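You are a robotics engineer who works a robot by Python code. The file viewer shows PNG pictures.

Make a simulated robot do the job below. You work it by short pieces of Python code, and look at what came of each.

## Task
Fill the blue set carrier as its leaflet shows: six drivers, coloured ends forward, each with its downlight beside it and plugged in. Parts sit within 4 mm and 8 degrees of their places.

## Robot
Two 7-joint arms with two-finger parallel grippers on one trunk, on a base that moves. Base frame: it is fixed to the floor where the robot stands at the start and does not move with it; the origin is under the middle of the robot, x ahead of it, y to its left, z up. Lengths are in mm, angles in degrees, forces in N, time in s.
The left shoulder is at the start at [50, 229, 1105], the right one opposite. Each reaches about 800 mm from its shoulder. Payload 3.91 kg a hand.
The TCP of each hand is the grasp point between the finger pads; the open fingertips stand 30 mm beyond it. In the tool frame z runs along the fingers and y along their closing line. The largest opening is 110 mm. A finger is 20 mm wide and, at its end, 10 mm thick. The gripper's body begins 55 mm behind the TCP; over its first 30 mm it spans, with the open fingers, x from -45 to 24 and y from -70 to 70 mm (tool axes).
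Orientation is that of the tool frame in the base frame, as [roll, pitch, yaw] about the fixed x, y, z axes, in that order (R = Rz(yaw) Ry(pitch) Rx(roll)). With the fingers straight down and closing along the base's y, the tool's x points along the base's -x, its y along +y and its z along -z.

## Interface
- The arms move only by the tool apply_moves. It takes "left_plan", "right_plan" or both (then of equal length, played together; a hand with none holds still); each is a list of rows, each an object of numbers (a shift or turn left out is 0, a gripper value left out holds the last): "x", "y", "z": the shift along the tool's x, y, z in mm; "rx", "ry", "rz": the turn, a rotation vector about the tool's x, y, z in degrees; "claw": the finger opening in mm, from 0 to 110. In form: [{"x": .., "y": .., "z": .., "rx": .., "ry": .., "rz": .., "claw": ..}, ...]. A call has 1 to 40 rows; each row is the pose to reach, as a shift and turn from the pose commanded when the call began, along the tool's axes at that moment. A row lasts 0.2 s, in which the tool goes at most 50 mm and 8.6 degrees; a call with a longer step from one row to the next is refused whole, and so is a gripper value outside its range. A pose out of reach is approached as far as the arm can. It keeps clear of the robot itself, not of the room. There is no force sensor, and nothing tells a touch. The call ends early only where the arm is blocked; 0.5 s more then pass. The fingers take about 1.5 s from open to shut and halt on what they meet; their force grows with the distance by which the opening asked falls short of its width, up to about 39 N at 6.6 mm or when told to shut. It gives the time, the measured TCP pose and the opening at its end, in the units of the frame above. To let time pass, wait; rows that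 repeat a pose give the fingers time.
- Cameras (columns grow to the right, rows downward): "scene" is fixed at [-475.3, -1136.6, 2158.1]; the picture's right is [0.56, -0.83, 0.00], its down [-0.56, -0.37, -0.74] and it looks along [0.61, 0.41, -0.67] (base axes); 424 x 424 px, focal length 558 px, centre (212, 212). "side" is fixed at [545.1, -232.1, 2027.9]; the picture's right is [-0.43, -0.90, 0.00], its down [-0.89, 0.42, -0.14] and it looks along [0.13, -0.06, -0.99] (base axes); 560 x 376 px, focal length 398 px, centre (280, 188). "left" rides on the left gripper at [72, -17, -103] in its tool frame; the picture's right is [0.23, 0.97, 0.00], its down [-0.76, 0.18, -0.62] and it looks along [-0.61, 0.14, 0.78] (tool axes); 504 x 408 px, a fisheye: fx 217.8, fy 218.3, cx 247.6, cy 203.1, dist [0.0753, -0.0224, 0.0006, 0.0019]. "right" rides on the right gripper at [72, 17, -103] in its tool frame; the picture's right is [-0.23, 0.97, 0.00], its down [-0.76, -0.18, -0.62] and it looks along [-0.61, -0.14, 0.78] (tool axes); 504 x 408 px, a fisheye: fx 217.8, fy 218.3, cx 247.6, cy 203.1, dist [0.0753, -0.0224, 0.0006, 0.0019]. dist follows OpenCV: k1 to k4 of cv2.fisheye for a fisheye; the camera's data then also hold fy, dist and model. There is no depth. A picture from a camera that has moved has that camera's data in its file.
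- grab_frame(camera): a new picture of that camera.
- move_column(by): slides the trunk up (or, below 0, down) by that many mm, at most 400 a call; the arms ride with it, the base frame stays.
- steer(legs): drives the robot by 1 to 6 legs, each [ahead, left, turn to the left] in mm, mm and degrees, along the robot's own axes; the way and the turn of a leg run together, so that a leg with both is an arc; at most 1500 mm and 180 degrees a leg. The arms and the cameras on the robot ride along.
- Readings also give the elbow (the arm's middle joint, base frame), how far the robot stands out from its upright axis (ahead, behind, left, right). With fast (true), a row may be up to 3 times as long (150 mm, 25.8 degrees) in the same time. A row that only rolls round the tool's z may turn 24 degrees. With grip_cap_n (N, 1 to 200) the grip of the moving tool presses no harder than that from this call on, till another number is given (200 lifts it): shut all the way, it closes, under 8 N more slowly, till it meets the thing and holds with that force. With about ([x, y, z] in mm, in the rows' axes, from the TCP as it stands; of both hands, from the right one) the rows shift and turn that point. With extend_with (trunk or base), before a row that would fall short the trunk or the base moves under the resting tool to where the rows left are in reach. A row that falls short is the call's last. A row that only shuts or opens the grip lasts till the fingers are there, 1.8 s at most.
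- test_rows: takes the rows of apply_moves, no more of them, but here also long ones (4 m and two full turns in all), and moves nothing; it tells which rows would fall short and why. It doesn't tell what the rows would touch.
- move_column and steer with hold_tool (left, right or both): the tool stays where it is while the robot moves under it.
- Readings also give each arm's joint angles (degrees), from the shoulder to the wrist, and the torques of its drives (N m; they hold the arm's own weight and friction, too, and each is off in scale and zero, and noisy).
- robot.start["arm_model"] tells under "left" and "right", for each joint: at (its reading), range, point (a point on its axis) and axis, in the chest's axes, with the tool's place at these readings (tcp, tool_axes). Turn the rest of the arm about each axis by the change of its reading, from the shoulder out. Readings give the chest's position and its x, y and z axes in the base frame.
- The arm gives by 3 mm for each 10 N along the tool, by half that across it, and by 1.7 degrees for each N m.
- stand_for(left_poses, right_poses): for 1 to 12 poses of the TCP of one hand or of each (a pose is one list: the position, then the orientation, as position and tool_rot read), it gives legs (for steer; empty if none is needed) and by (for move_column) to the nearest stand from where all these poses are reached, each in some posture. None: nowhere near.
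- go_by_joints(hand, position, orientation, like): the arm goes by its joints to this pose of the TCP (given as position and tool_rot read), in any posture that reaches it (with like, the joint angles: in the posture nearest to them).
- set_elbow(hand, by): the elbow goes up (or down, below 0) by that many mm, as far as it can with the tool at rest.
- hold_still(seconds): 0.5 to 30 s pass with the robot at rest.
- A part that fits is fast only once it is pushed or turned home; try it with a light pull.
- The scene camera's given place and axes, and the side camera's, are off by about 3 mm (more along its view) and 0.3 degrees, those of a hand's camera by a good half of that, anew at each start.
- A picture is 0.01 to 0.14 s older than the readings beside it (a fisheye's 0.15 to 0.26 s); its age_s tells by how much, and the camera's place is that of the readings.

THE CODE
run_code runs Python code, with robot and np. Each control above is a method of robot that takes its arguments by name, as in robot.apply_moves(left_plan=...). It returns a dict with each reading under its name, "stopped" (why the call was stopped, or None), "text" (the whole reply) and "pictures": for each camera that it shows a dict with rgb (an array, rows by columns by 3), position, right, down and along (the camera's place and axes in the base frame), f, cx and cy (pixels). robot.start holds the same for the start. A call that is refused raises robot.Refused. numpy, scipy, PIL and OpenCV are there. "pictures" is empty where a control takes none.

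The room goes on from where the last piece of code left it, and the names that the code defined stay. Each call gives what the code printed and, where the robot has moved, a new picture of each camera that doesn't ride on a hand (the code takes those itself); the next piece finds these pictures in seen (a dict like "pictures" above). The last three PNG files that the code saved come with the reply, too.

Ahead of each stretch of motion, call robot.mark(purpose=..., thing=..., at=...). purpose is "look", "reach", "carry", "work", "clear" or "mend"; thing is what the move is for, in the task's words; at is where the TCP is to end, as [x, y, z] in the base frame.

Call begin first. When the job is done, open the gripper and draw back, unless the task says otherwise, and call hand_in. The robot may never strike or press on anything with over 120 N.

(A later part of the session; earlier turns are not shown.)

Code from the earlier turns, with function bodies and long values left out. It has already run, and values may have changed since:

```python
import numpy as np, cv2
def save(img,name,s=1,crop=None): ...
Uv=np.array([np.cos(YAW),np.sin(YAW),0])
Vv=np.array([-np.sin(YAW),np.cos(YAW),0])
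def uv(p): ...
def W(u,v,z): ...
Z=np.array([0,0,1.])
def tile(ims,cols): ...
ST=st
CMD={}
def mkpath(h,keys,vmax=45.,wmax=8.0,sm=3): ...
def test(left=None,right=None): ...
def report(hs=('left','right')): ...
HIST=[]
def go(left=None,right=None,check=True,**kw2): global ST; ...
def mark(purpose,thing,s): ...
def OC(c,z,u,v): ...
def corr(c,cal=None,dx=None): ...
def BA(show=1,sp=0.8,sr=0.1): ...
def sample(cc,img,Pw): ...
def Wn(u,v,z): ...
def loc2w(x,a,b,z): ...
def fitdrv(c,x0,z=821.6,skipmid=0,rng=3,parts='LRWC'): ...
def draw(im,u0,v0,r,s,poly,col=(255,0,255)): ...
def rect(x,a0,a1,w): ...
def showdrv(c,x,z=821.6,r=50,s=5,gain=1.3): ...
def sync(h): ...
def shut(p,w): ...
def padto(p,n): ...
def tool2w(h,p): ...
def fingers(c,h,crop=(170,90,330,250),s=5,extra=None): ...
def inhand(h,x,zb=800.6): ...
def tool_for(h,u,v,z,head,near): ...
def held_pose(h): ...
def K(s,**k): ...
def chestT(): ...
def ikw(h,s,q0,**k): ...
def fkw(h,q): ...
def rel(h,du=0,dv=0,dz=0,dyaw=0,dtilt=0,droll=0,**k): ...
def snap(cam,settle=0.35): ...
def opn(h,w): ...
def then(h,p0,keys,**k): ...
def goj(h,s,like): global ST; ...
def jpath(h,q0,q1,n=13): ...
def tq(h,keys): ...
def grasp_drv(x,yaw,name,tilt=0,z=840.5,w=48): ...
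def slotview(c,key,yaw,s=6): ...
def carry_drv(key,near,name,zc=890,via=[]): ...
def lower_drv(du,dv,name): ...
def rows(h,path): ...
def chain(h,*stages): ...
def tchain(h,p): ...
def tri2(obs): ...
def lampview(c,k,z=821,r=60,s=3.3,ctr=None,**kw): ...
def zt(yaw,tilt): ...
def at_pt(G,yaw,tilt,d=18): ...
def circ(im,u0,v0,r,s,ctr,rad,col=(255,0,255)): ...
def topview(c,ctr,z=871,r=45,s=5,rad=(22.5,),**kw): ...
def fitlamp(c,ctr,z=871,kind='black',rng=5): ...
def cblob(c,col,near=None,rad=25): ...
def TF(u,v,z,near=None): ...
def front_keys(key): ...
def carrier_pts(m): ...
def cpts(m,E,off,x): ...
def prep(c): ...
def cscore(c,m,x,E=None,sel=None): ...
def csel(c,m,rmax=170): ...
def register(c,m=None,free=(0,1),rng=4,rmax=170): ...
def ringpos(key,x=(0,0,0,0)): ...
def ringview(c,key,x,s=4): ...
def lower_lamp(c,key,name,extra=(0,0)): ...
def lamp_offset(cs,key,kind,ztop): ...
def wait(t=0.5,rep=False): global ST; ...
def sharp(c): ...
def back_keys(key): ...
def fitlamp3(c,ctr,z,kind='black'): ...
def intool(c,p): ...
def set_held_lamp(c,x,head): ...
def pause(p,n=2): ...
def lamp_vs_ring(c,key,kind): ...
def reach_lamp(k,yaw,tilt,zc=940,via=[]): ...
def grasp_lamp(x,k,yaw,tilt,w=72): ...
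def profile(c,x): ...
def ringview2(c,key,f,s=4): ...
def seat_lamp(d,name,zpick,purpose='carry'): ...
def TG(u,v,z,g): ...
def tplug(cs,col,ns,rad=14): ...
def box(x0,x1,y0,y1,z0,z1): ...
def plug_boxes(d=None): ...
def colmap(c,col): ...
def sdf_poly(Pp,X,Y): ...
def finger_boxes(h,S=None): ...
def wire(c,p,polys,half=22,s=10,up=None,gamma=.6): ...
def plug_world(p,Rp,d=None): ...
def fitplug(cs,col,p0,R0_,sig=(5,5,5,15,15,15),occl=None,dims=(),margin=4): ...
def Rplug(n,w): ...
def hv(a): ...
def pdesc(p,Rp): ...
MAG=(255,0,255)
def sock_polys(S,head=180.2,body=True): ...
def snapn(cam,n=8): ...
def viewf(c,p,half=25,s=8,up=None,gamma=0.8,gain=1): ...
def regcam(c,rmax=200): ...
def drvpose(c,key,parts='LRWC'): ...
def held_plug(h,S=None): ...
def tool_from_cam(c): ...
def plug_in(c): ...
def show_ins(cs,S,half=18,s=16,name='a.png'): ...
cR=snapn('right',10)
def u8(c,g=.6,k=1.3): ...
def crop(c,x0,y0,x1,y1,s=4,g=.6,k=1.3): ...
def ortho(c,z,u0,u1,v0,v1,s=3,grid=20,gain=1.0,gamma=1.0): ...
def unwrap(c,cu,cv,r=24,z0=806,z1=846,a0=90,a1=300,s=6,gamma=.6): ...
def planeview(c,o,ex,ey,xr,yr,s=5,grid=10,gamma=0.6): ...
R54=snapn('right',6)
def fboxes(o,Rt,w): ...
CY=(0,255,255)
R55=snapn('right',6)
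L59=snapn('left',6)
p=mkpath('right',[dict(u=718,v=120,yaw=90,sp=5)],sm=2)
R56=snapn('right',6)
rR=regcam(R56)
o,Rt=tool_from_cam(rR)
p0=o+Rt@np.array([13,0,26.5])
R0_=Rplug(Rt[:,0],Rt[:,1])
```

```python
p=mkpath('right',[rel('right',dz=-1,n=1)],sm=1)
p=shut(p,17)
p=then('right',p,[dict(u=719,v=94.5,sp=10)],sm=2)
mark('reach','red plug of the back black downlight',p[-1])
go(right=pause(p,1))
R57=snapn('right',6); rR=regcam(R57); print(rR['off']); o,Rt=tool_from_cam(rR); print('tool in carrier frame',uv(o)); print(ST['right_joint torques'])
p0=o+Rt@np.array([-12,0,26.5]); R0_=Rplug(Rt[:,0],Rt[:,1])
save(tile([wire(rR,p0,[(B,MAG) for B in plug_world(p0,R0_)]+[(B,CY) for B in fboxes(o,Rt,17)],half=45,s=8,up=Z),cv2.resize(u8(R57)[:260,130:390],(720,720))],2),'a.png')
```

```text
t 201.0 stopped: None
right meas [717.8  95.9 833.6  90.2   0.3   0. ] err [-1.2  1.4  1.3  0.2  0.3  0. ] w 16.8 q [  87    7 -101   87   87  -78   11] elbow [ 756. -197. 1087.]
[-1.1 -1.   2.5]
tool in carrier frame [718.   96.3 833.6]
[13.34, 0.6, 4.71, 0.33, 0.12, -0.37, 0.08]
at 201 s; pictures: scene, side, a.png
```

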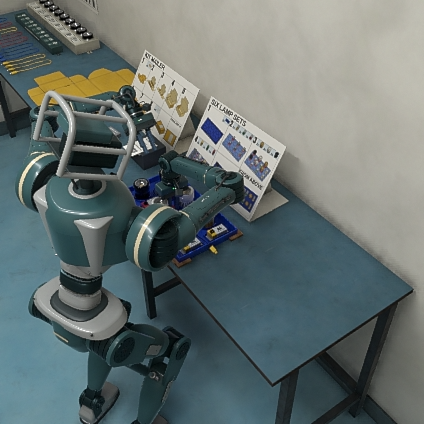

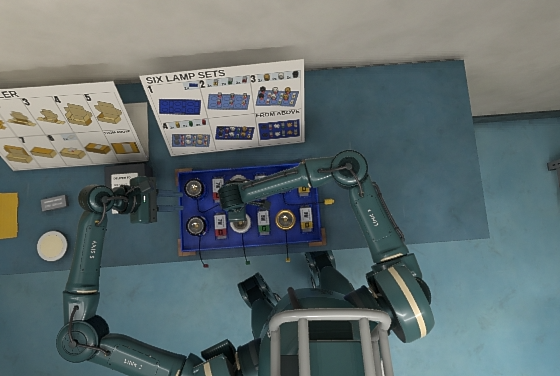

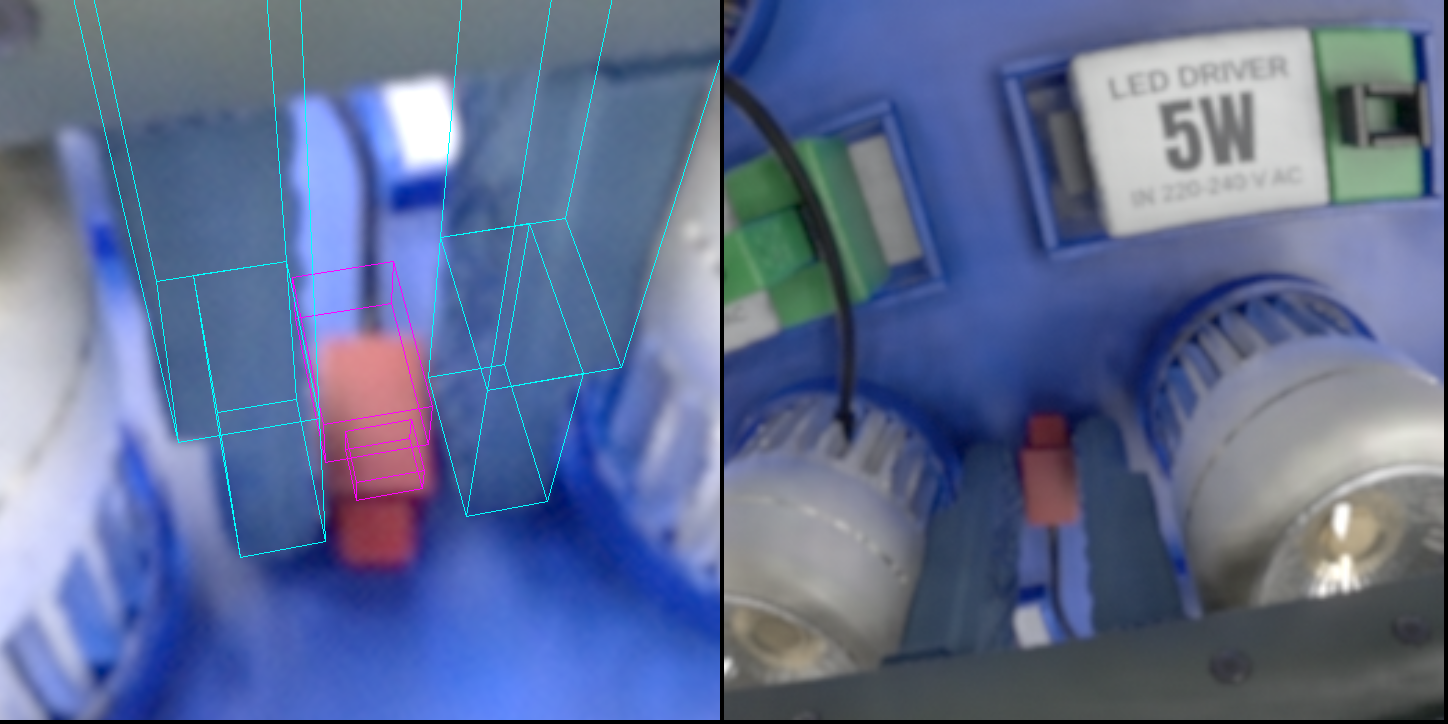

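```python
p=mkpath('right',[rel('right',dv=-11.5,du=-0.5,sp=8)],sm=2)
mark('reach','red plug of the back black downlight',p[-1])
go(right=pause(p,1))
R58=snapn('right',6); rR=regcam(R58); print(rR['off']); o,Rt=tool_from_cam(rR); print('tool in carrier frame',uv(o)); print(ST['right_joint torques'])
p0=o+Rt@np.array([-12,0,26.5]); R0_=Rplug(Rt[:,0],Rt[:,1])
save(tile([wire(rR,p0,[(B,MAG) for B in plug_world(p0,R0_)]+[(B,CY) for B in fboxes(o,Rt,17)],half=45,s=8,up=Z),cv2.resize(u8(R58)[:260,130:390],(720,720))],2),'a.png')
```

```text
t 201.9 stopped: None
right meas [716.9  83.2 835.   90.2   0.2   0. ] err [-1.6  0.2  2.7  0.2  0.2  0. ] w 16.8 q [  87   10 -101   90   87  -78   12] elbow [ 759. -213. 1086.]
[-1.2  0.1  1.6]
tool in carrier frame [717.9  83.5 834. ]
[11.79, 0.39, 3.86, -0.06, 0.03, -0.33, 0.05]
at 202 s; pictures: scene, side, a.png
```

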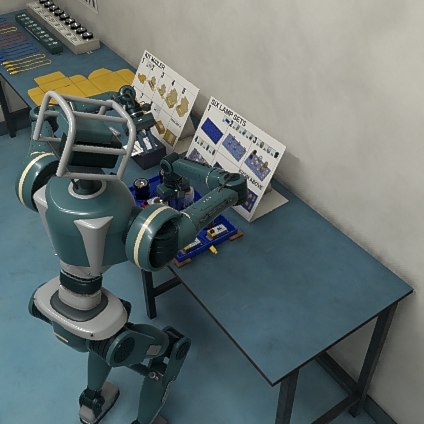

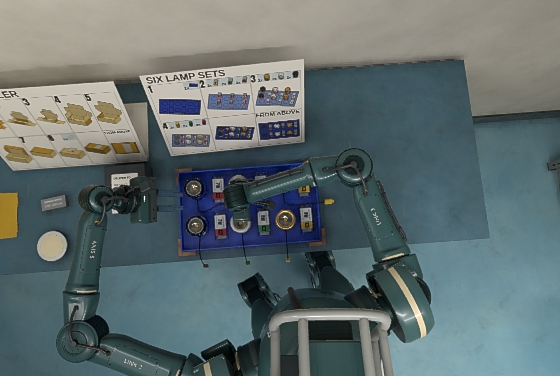

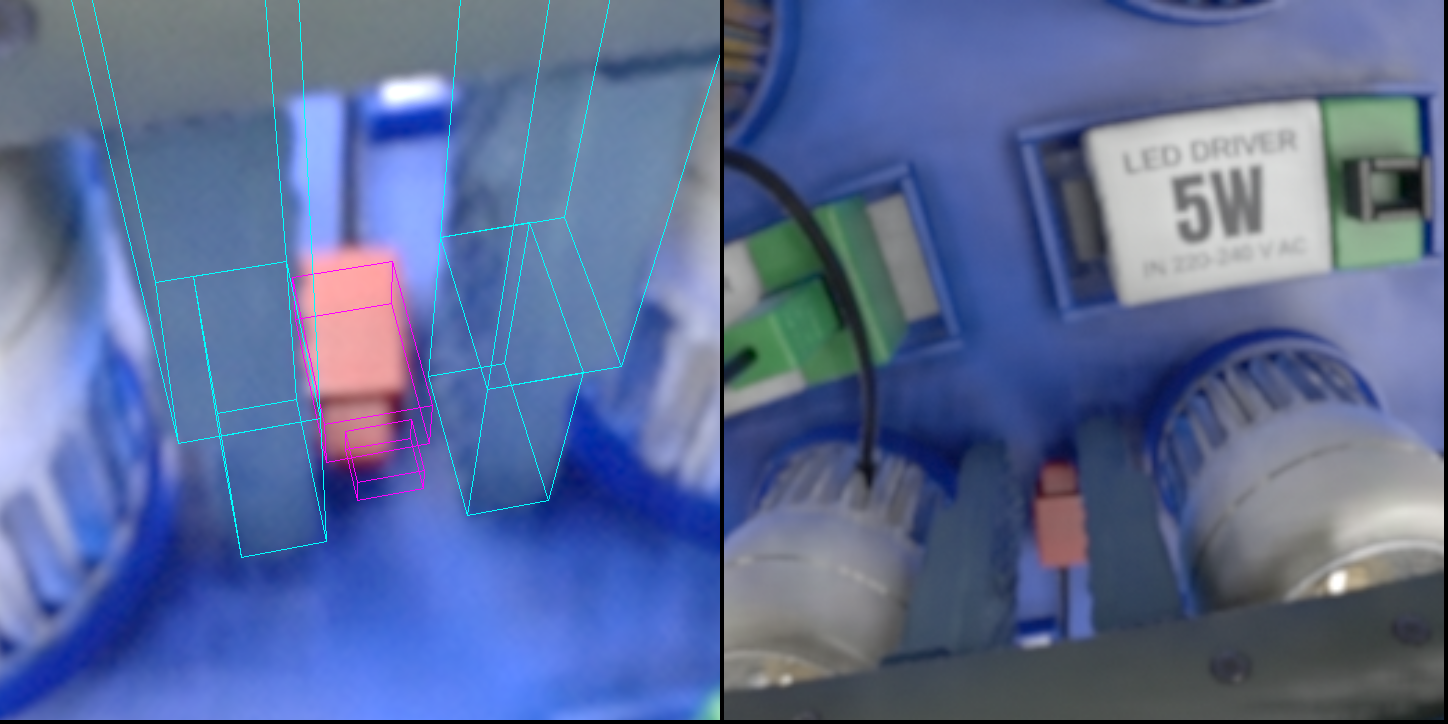

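```python
p=mkpath('right',[rel('right',dv=3.2,dz=1.0,n=1)],sm=1)
mark('reach','red plug of the back black downlight',p[-1])
go(right=shut(pause(p,1),0))
R59=snapn('right',6); rR=regcam(R59); print(rR['off']); o,Rt=tool_from_cam(rR); print('tool in carrier frame',uv(o)); print(ST['right_joint torques'])
p0=o+Rt@np.array([-12,0,26.5]); R0_=Rplug(Rt[:,0],Rt[:,1])
save(tile([wire(rR,p0,[(B,MAG) for B in plug_world(p0,R0_)]+[(B,CY) for B in fboxes(o,Rt,12.5)],half=45,s=8,up=Z),cv2.resize(u8(R59)[:260,130:390],(720,720))],2),'a.png')
```

```text
t 202.9 stopped: None
right meas [717.8  84.  833.6  90.   -0.3   0. ] err [-0.7 -2.2  0.3  0.  -0.3  0. ] w 11.8 q [  88    9 -102   89   88  -78   12] elbow [ 757. -204. 1088.]
[0.9 1.1 0.6]
tool in carrier frame [717.4  83.3 833.6]
[12.52, -0.59, 4.84, -0.2, -0.11, 0.17, 0.02]
at 203 s; pictures: scene, side, a.png
```

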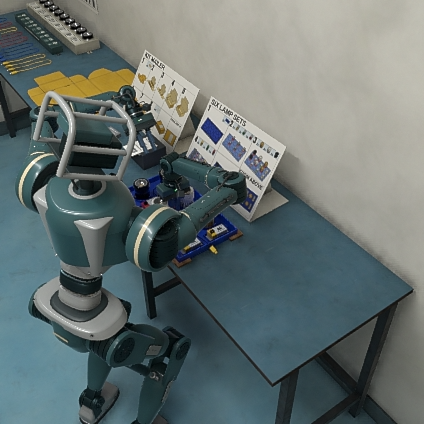

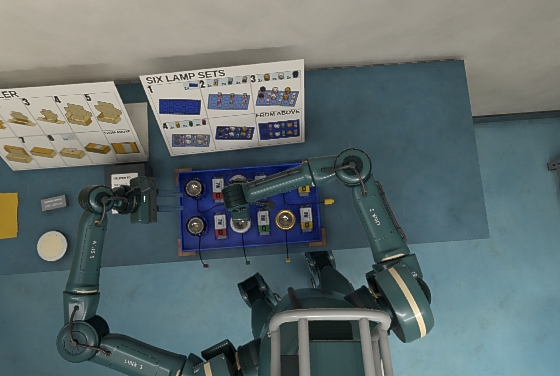

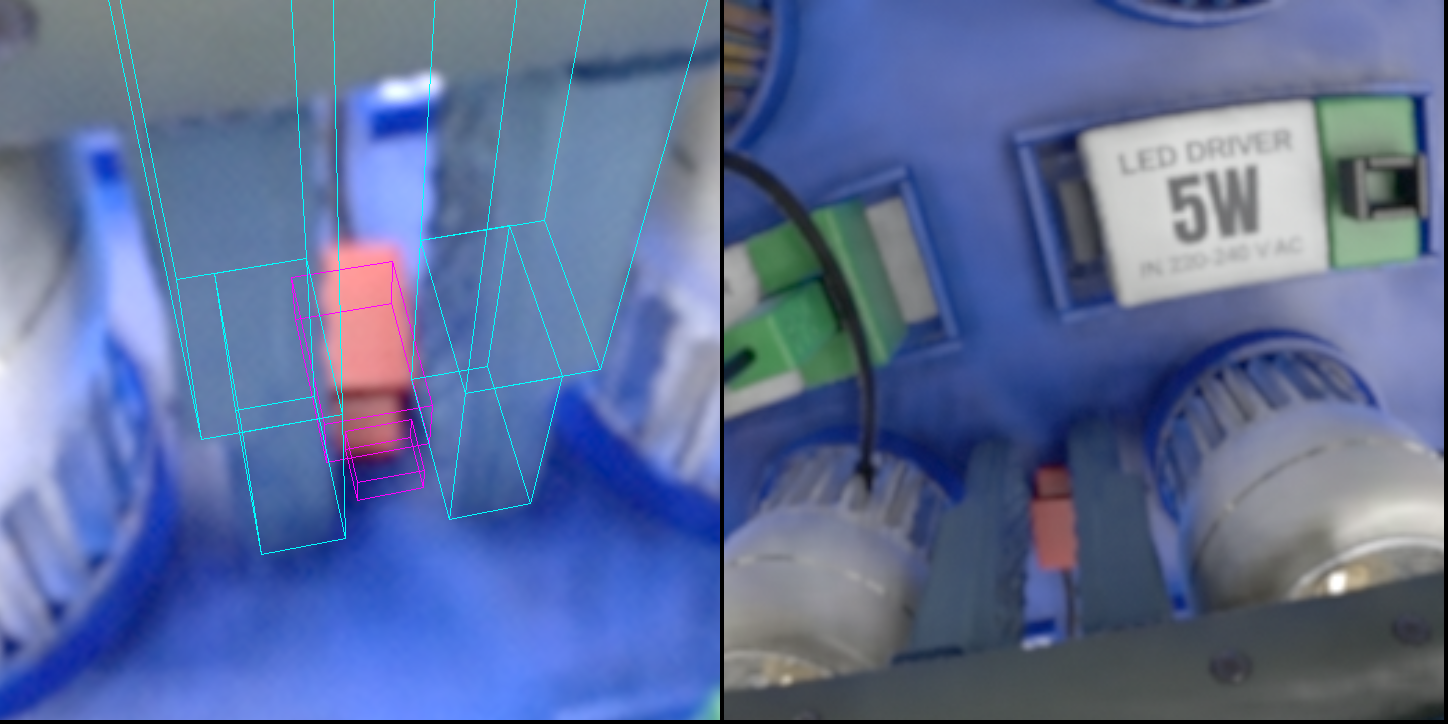

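```python
pr=mkpath('right',[dict(z=850,v=92,sp=12),dict(v=104,z=868,tilt=5,sp=15),dict(u=718,v=135,z=885.4,tilt=45)])
pl=mkpath('left',[dict(u=718,v=215,z=928,tilt=-45,claw=34,sp=12)])
print(len(pr),len(pl))
mark('carry','red plug of the back black downlight',pr[-1])
pl=np.vstack([np.tile(CMD['left'],(max(len(pr)-len(pl),0),1)),pl])
go(left=pause(pl,1),right=pause(pr,1))
R60=snapn('right',6); L60=snapn('left',6)
save(tile([u8(R60),u8(L60)],2),'a.png')
o,Rt=tool_from_cam(R60); p0=o+Rt@np.array([-16,0,26.5]); R0_=Rplug(Rt[:,0],Rt[:,1])
save(tile([wire(c,p0,[(B,MAG) for B in plug_world(p0,R0_)]+[(B,CY) for B in fboxes(o,Rt,12.5)[::2]],half=40,s=8,up=Z) for c in (R60,L60)],2),'b.png')
```

```text
10 9
t 205.4 stopped: None
left meas [717.4 214.9 926.7  89.7 -44.9   0.4] err [-0.6 -0.1 -1.3 -0.3  0.1  0.4] w 33.4 q [ 86  47 -93  85 -48  74 -82] elbow [ 426.  417. 1095.]
right meas [717.1 133.3 885.3  89.8  45.   -0.3] err [-0.9 -1.7 -0.1 -0.2  0.  -0.3] w 11.8 q [ 78  26 -92 106  64 -42  19] elbow [ 764. -297. 1049.]
at 205 s; pictures: scene, side, a.png, b.png
```

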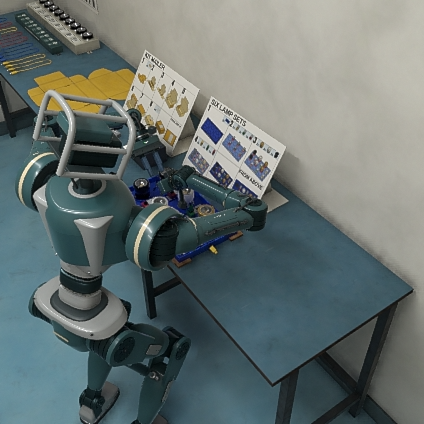

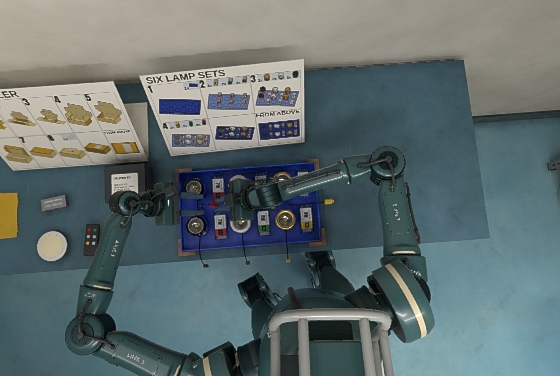

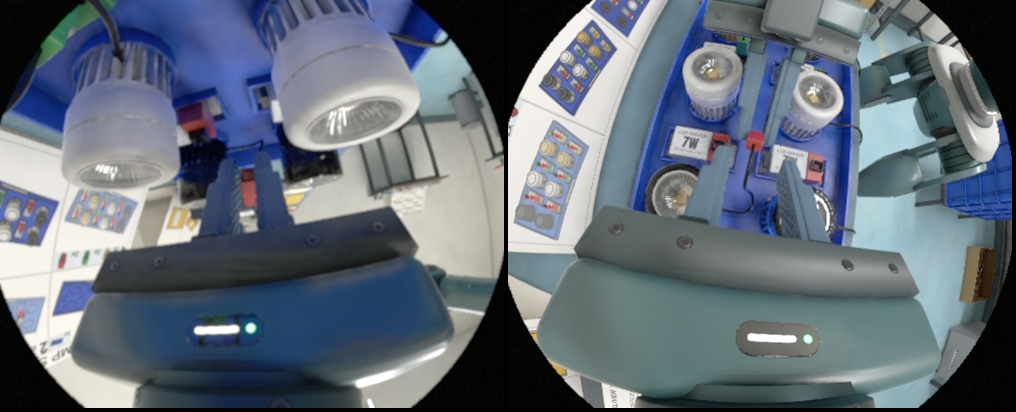

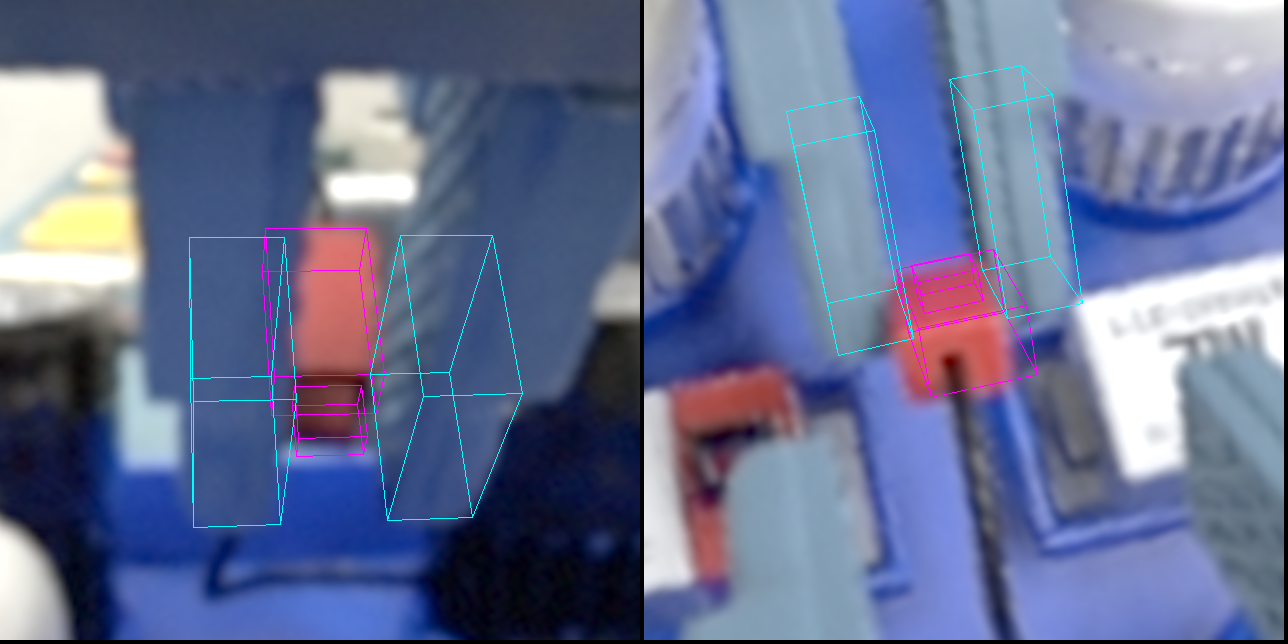

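```python
oL,RtL=tool_from_cam(L60)
def shiftcam(c,d): k=dict(c); k['position']=np.array(c['position'])+d; return k
# align the left picture on the right hand's fingers: they show 1.0 mm left and 1.3 mm low
cc=corr(L60); a=p0-np.array(cc['position']); a/=np.linalg.norm(a); dn=-Z-a*(-Z@a); dn/=np.linalg.norm(dn); rt=np.cross(dn,a)
dL=1.0*rt-1.3*dn
L60s=shiftcam(L60,dL)
p1,R1_,d,cost=fitplug([R60,L60s],'red',p0,R0_,sig=(3,3,3,8,8,8),occl=[fboxes(o,Rt,12.5)[2:]+fboxes(o,Rt,12.5)[:2],[]][:2])
print(pdesc(p1,R1_),cost); print('in right tool',Rt.T@(p1-o), np.round(Rt.T@R1_,2))
save(tile([wire(c,p0,[(B,MAG) for B in plug_world(p1,R1_)]+[(B,CY) for B in fboxes(o,Rt,12.5)[::2]],half=30,s=10,up=Z) for c in (R60,L60s)],2),'b.png')
q=RtL.T@(p1-dL-oL); print('plug centre in left tool',q,np.round(RtL.T@R1_,2))
```

```text
centre [717.1 164.8 880.5] nose dir [-0.111, -0.663, -0.74] w heading 177.4 w rise 6.2 221.8349281274376
in right tool [-17.6  -0.4  25.5] [[-0.1 -0.1  1. ]
 [ 1.   0.   0.1]
 [-0.   1.   0.1]]
plug centre in left tool [ 1.5 -0.2 68.5] [[ 0.1 -1.  -0.1]
 [ 1.   0.   0.1]
 [-0.1 -0.1  1. ]]
at 205 s; pictures: b.png
```

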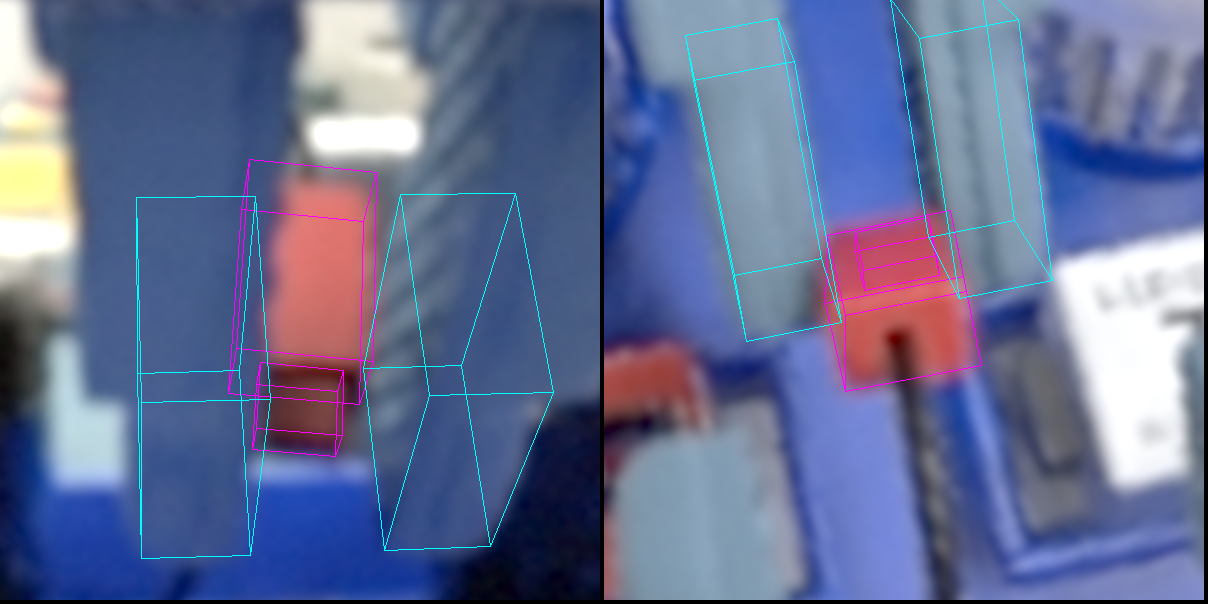

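```python
dd=uv(RtL@np.array([1.0,-1.0,40.3])); print(dd)
pl=mkpath('left',[rel('left',*(dd*.6),claw=24,sp=15),rel('left',*dd,claw=22,sp=9)],sm=2)
mark('reach','red plug of the back black downlight',pl[-1])
go(left=shut(pause(pl,1),0)); report()
R61=snapn('right',6); L61=snapn('left',6)
oL,RtL=tool_from_cam(L61); o,Rt=tool_from_cam(R61)
p0=oL+RtL@np.array([0,0,28.5]); R0_=Rplug(RtL[:,2],RtL[:,1])
save(tile([wire(c,p0,[(B,MAG) for B in plug_world(p0,R0_)]+[(B,CY) for B in fboxes(o,Rt,12.5)[::2]]+[(B,(255,255,0)) for B in fboxes(oL,RtL,12.5)[::2]],half=35,s=9,up=Z) for c in (R61,L61)],2),'b.png')
```

```text
[  1.1 -29.2 -27.8]
t 207.3 stopped: None
left meas [717.7 185.3 900.   89.6 -44.8   0.2] err [-1.4 -0.6 -0.2 -0.4  0.2  0.2] w 12.0 q [ 83  45 -94  88 -50  68 -80] elbow [ 436.  410. 1081.]
left meas [717.7 185.3 900.   89.6 -44.8   0.2] err [-1.4 -0.6 -0.2 -0.4  0.2  0.2] w 12.0 q [ 83  45 -94  88 -50  68 -80] elbow [ 436.  410. 1081.]
right meas [717.1 133.5 885.4  90.   45.1  -0.2] err [-0.9 -1.5  0.   0.   0.1 -0.2] w 11.7 q [ 78  26 -93 106  64 -42  19] elbow [ 764. -297. 1049.]
at 207 s; pictures: scene, side, b.png
```

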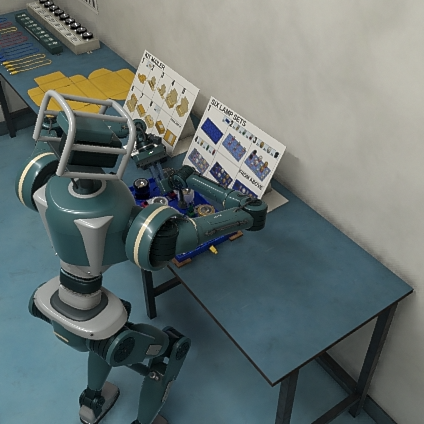

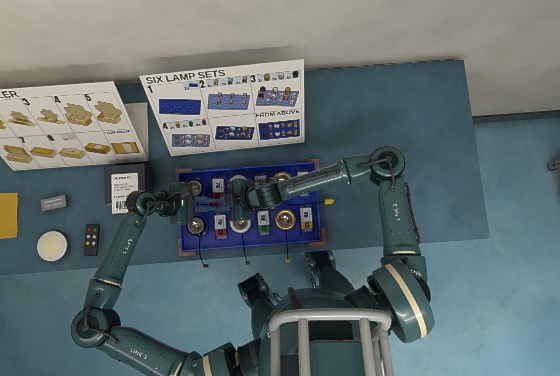

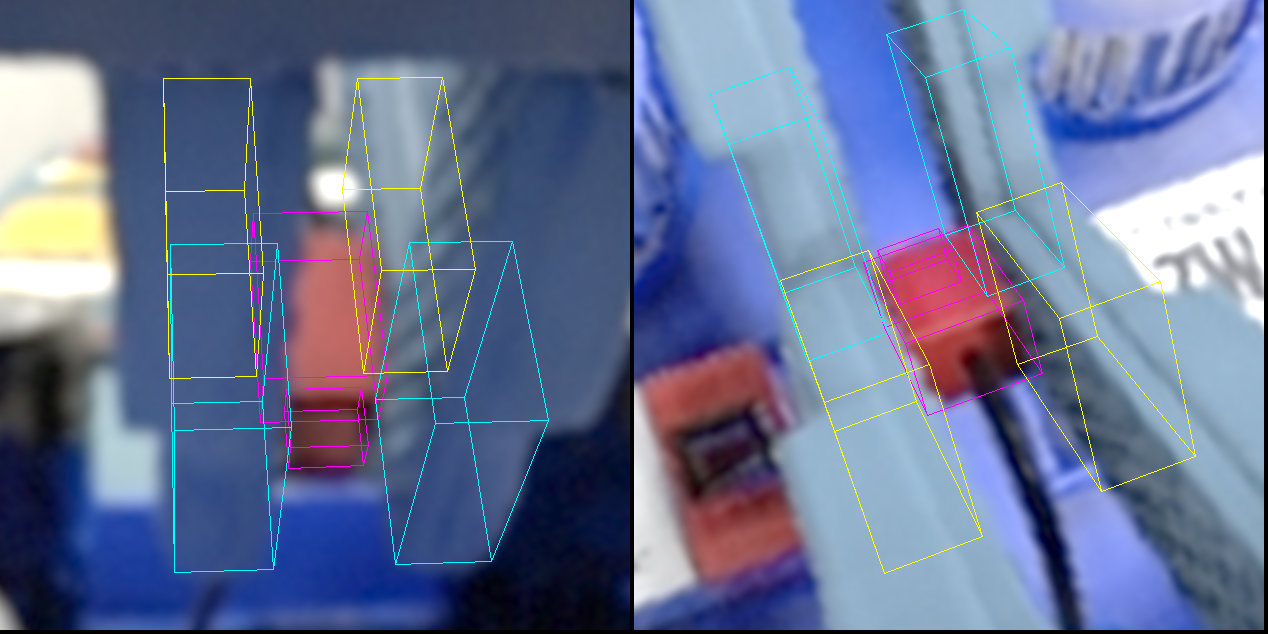

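```python
PLUG=(np.array([0.2,0,30.8]),Rplug([0,0,1.],[0,1.,0]))
pr=opn('right',28)
mark('clear','red plug of the back black downlight',pr[-1])
go(right=pr)
pr=mkpath('right',[dict(v=104,z=917,sp=22),dict(u=716,v=10,z=950,tilt=25),dict(u=712,v=-90,z=945,tilt=0),dict(u=711,v=-150,z=915,tilt=-25,claw=34)])
pl=mkpath('left',[dict(u=735,v=172,z=905,tilt=-22),dict(u=751,v=156.5,z=889,tilt=0)])
pl=np.vstack([np.tile(CMD['left'],(3,1)),pl]); print(len(pr),len(pl))
mark('carry','red plug of the back black downlight',pl[-1])
go(left=pause(pl,1),right=pause(pr,1))
R62=snapn('right',6); L62=snapn('left',8)
save(tile([u8(R62),u8(L62)],2),'b.png')
rL=regcam(L62); print(rL['off']); S=np.array([749.9,156.3,831.6]); show_ins([rL],S,half=24,s=12)
```

```text
t 207.9 stopped: None
right meas [717.1 133.5 885.4  90.   45.1  -0.1] err [-0.9 -1.5  0.   0.   0.1 -0.1] w 27.6 q [ 78  26 -93 106  64 -42  19] elbow [ 764. -297. 1049.]
13 11
t 210.9 stopped: None
left meas [749.8 156.7 888.6  90.   -0.    0.2] err [-1.2  0.2 -0.4  0.  -0.   0.2] w 11.9 q [ 102   23 -111   91  -79   73  -47] elbow [ 526.  338. 1162.]
right meas [ 710.4 -149.9  914.5   90.1  -25.    -0.2] err [-0.6  0.1 -0.5  0.1 -0.  -0.2] w 33.4 q [ 100   37 -106  121   98 -102   13] elbow [ 757. -357. 1150.]
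[-0.5  2.   0.2]
centre [749.6 153.1 858.6] nose dir [0.003, 0.002, -1.0] w heading 179.8 w rise -0.2 nose tip - socket [-0.2 -3.2  9. ]
at 211 s; pictures: scene, side, b.png, a.png
```

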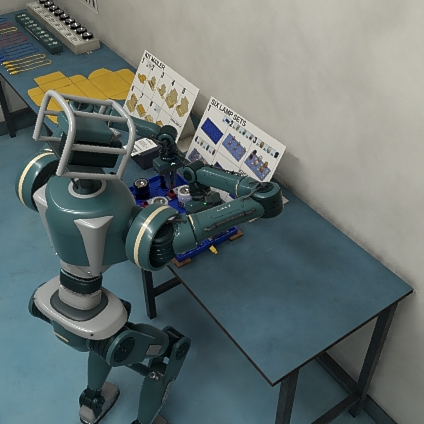

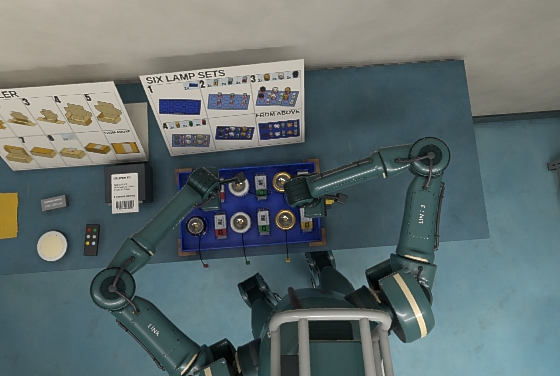

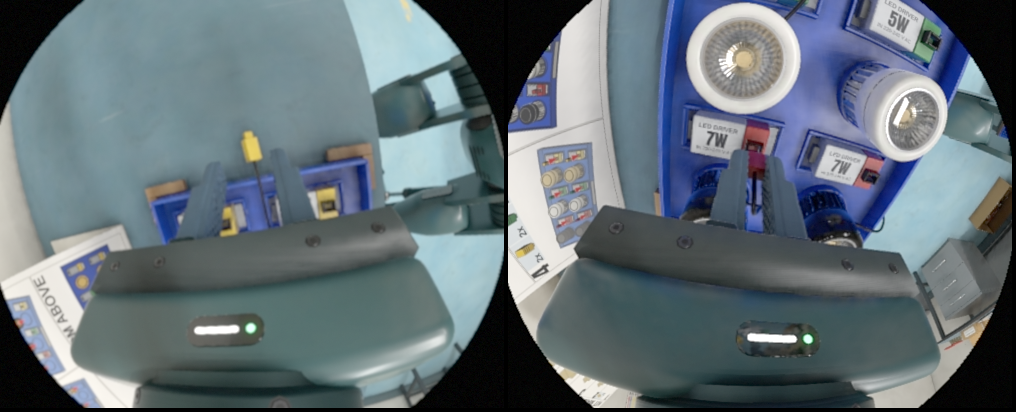

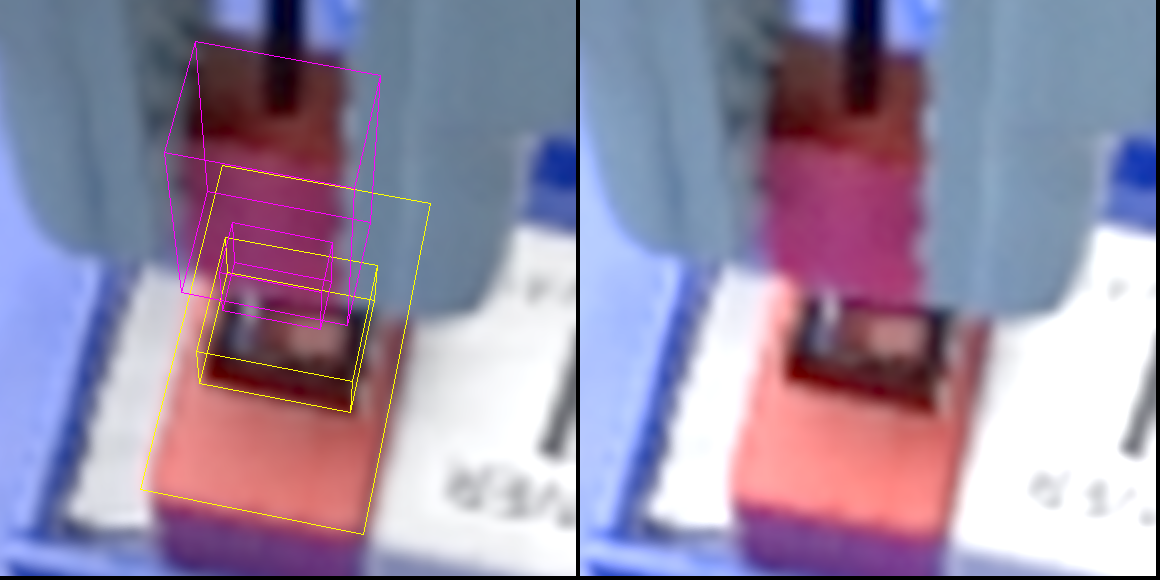

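```python
p=mkpath('left',[rel('left',dv=1.8,dz=-4,sp=4),rel('left',dv=1.8,dz=-15,sp=4)],sm=2)
mark('work','red plug of the back black downlight',p[-1])
go(left=pause(p,1)); print(ST['left_joint torques'], HIST[-2]['left_joint torques'])
L63=snapn('left',8); rL=regcam(L63); print(rL['off']); show_ins([rL],S,half=24,s=12)
```

```text
t 212.2 stopped: None
left meas [751.3 156.8 878.2  90.    0.1   0.3] err [ 0.3 -1.5  4.2  0.   0.1  0.3] w 11.9 q [ 100   23 -112   90  -80   72  -47] elbow [ 526.  336. 1154.]
[10.75, -0.01, 4.46, -2.22, -0.05, -0.32, -0.17] [13.86, 1.18, 6.54, -2.67, -0.09, 0.03, -0.14]
[0.1 3.3 1.3]
centre [750.7 154.  848.6] nose dir [0.005, 0.002, -1.0] w heading 179.9 w rise -0.3 nose tip - socket [ 0.8 -2.2 -1. ]
at 212 s; pictures: scene, side, a.png
```

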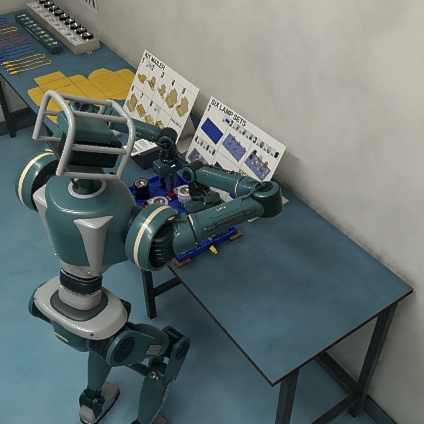

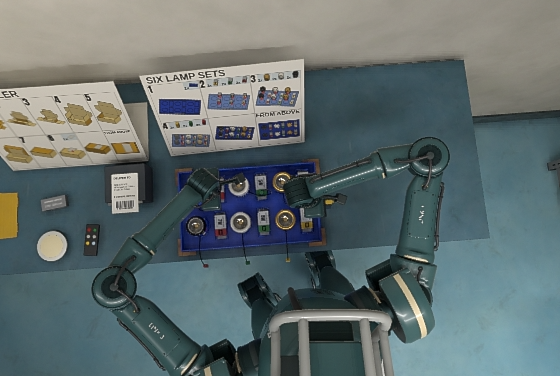

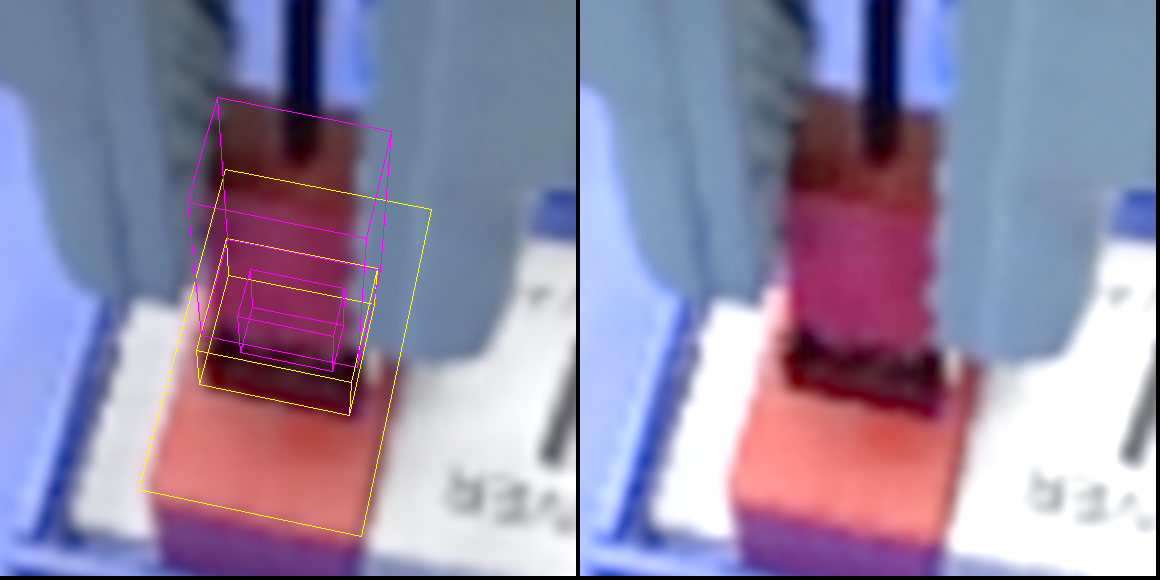

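```python
p=mkpath('left',[rel('left',du=-0.6,dz=-6.5,sp=3)],sm=2)
mark('work','red plug of the back black downlight',p[-1])
go(left=pause(p,1)); print(ST['left_joint torques'])
L64=snapn('left',8); rL=regcam(L64); print(rL['off']); show_ins([rL],S,half=24,s=12)
```

```text
t 213.3 stopped: None
left meas [751.3 157.2 874.   89.9  -0.    0.4] err [ 0.9 -1.1  6.5 -0.1 -0.   0.4] w 11.9 q [ 100   23 -112   90  -81   72  -47] elbow [ 528.  336. 1154.]
[8.95, -0.21, 2.28, -2.07, -0.2, -0.15, -0.2]
[-0.   3.3  0.9]
centre [751.  154.1 844. ] nose dir [0.008, 0.001, -1.0] w heading 179.8 w rise -0.4 nose tip - socket [ 1.2 -2.2 -5.6]
at 213 s; pictures: scene, side, a.png
```

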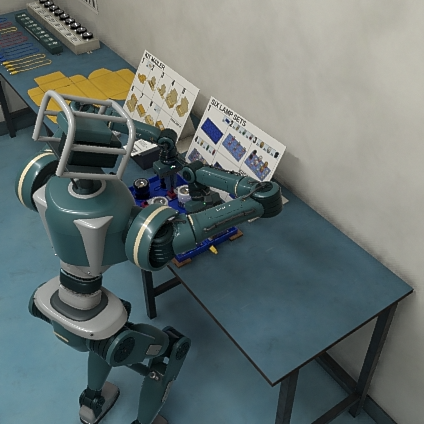

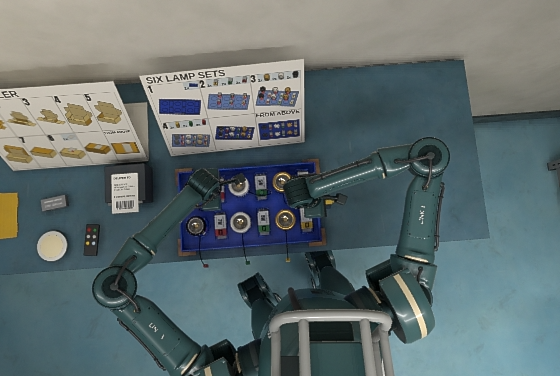

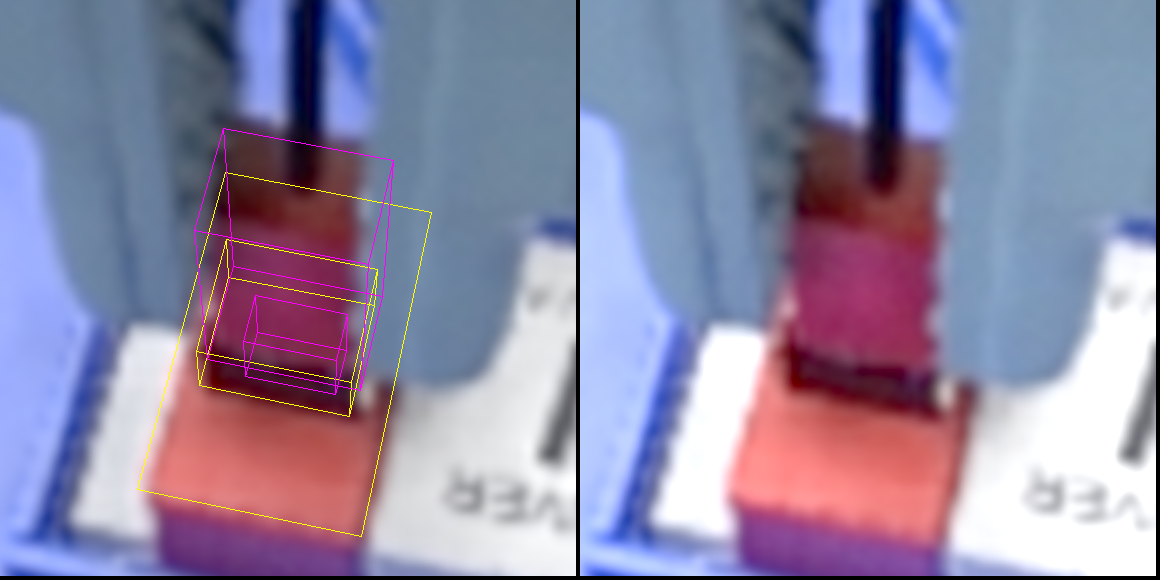

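```python
p=mkpath('left',[rel('left',dz=-6.5,sp=3)],sm=2)
mark('work','red plug of the back black downlight',p[-1])
go(left=pause(p,1)); print(ST['left_joint torques'])
L65=snapn('left',8); rL=regcam(L65); print(rL['off']); show_ins([rL],S,half=24,s=12)
rR=regcam(R62); print(rR['off'])
cS=snapn('side',8)
save(tile([viewf(R62,W(709,-178,808),45,8,Vv),viewf(cR,W(709,-178,808),45,8,Z)],2),'b.png')
```

```text
t 214.5 stopped: None
left meas [751.2 157.1 873.7  89.9   0.1   0.5] err [ 0.8 -1.2 12.7 -0.1  0.1  0.5] w 11.9 q [ 100   23 -112   90  -81   72  -47] elbow [ 528.  334. 1151.]
[3.79, -0.92, -0.54, -2.23, -0.4, -0.78, -0.24]
[-0.2  3.2  0.2]
centre [751. 154. 844.] nose dir [0.011, 0.002, -1.0] w heading 179.9 w rise -0.6 nose tip - socket [ 1.3 -2.2 -5.6]
[-0.  -2.3 -0.4]
at 215 s; pictures: scene, side, a.png, b.png
```

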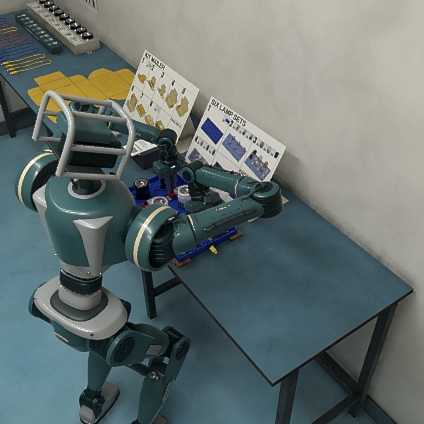

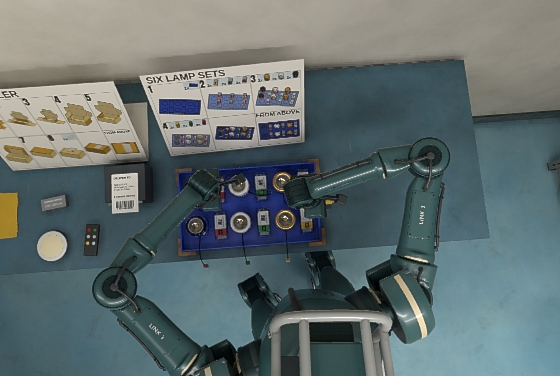

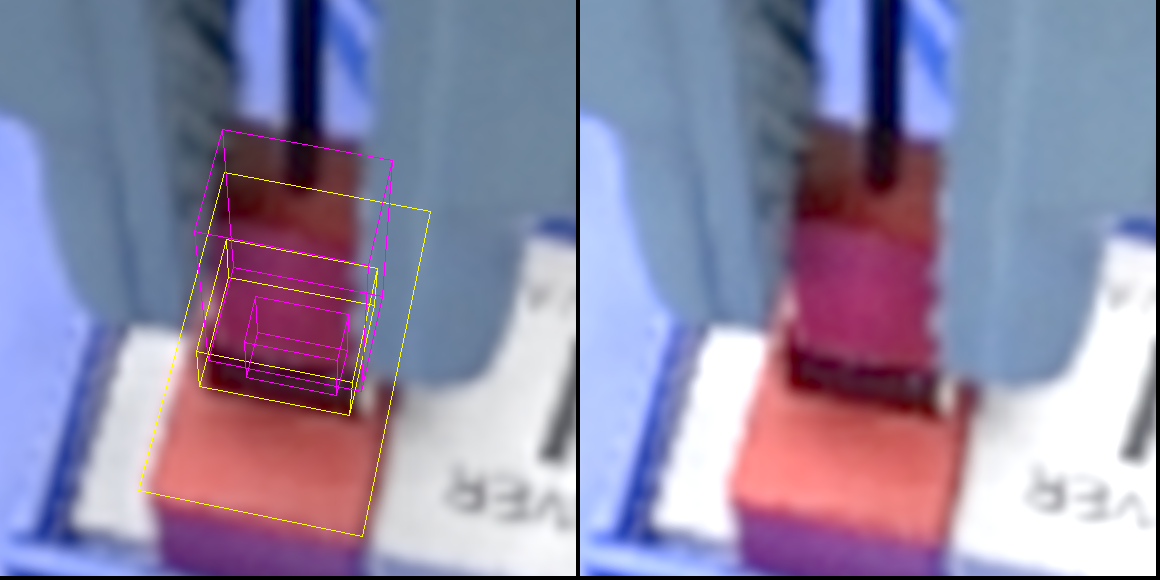

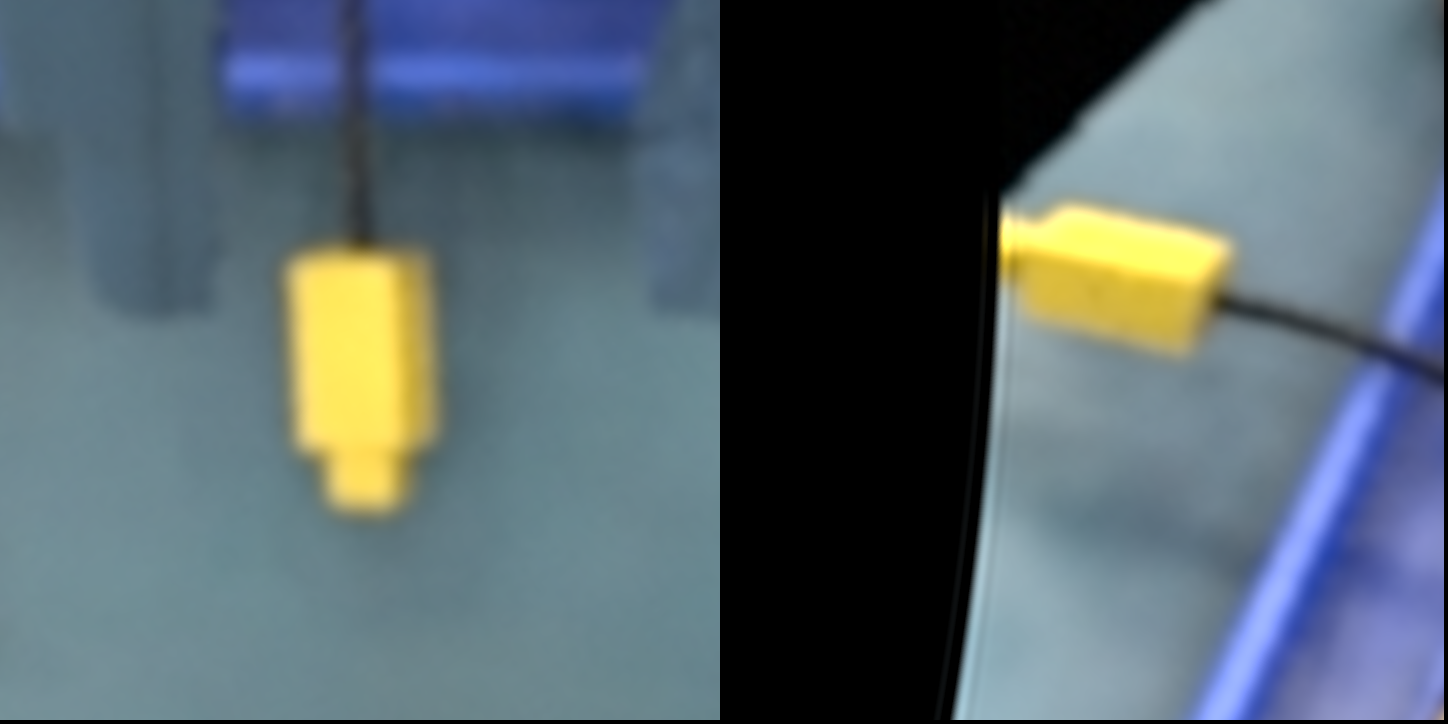

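```python
rR=regcam(R62); rC=regcam(cR); print(rR['off'],rC['off'])
print(tplug([R62,cS],'yellow',[(251,147),(329,202)],rad=18), tplug([R62,cS],'yellow',[(251,147),(329,202)],rad=7))
best=[]
for roll in (-45,-20,20,45):
    n=np.array(-Vv-0.25*Z); w=np.cos(np.radians(roll))*Uv+np.sin(np.radians(roll))*Z
    try:
        p1,R1_,d,cost=fitplug([R62,cR],'yellow',W(709,-174,815),Rplug(n,w),sig=(8,8,8,25,25,25),margin=8); best.append((cost,p1,R1_)); print(roll,pdesc(p1,R1_),cost)
    except Exception as e: print(e)
cost,p1,R1_=min(best,key=lambda b:b[0])
save(tile([wire(c,p1,[(B,MAG) for B in plug_world(p1,R1_)],half=30,s=9,up=Z if c is cR else Vv) for c in (R62,cR,cS)],3),'a.png')
```

```text
[-0.  -2.3 -0.4] [-1.   0.3  0.1]
(array([ 710.1, -180.2,  786.8]), [array([ 0.3, -0.1]), array([-0. , -0.1])]) (array([ 710. , -179.9,  789. ]), [array([ 0.4, -0.2]), array([-0.1, -0.1])])
-45 centre [ 707.9 -175.7  825.7] nose dir [0.078, -0.987, -0.143] w heading 10.1 w rise -34.0 211.11778635422493
-20 centre [ 707.9 -175.7  825.7] nose dir [0.077, -0.986, -0.148] w heading 10.2 w rise -34.0 210.99817615081557
20 centre [ 707.9 -175.6  826.1] nose dir [0.056, -0.989, -0.137] w heading -1.6 w rise 31.8 168.52868404001723
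45 centre [ 707.8 -175.5  826.2] nose dir [0.056, -0.989, -0.135] w heading -1.1 w rise 29.0 181.56852711690763
at 215 s; pictures: a.png
```

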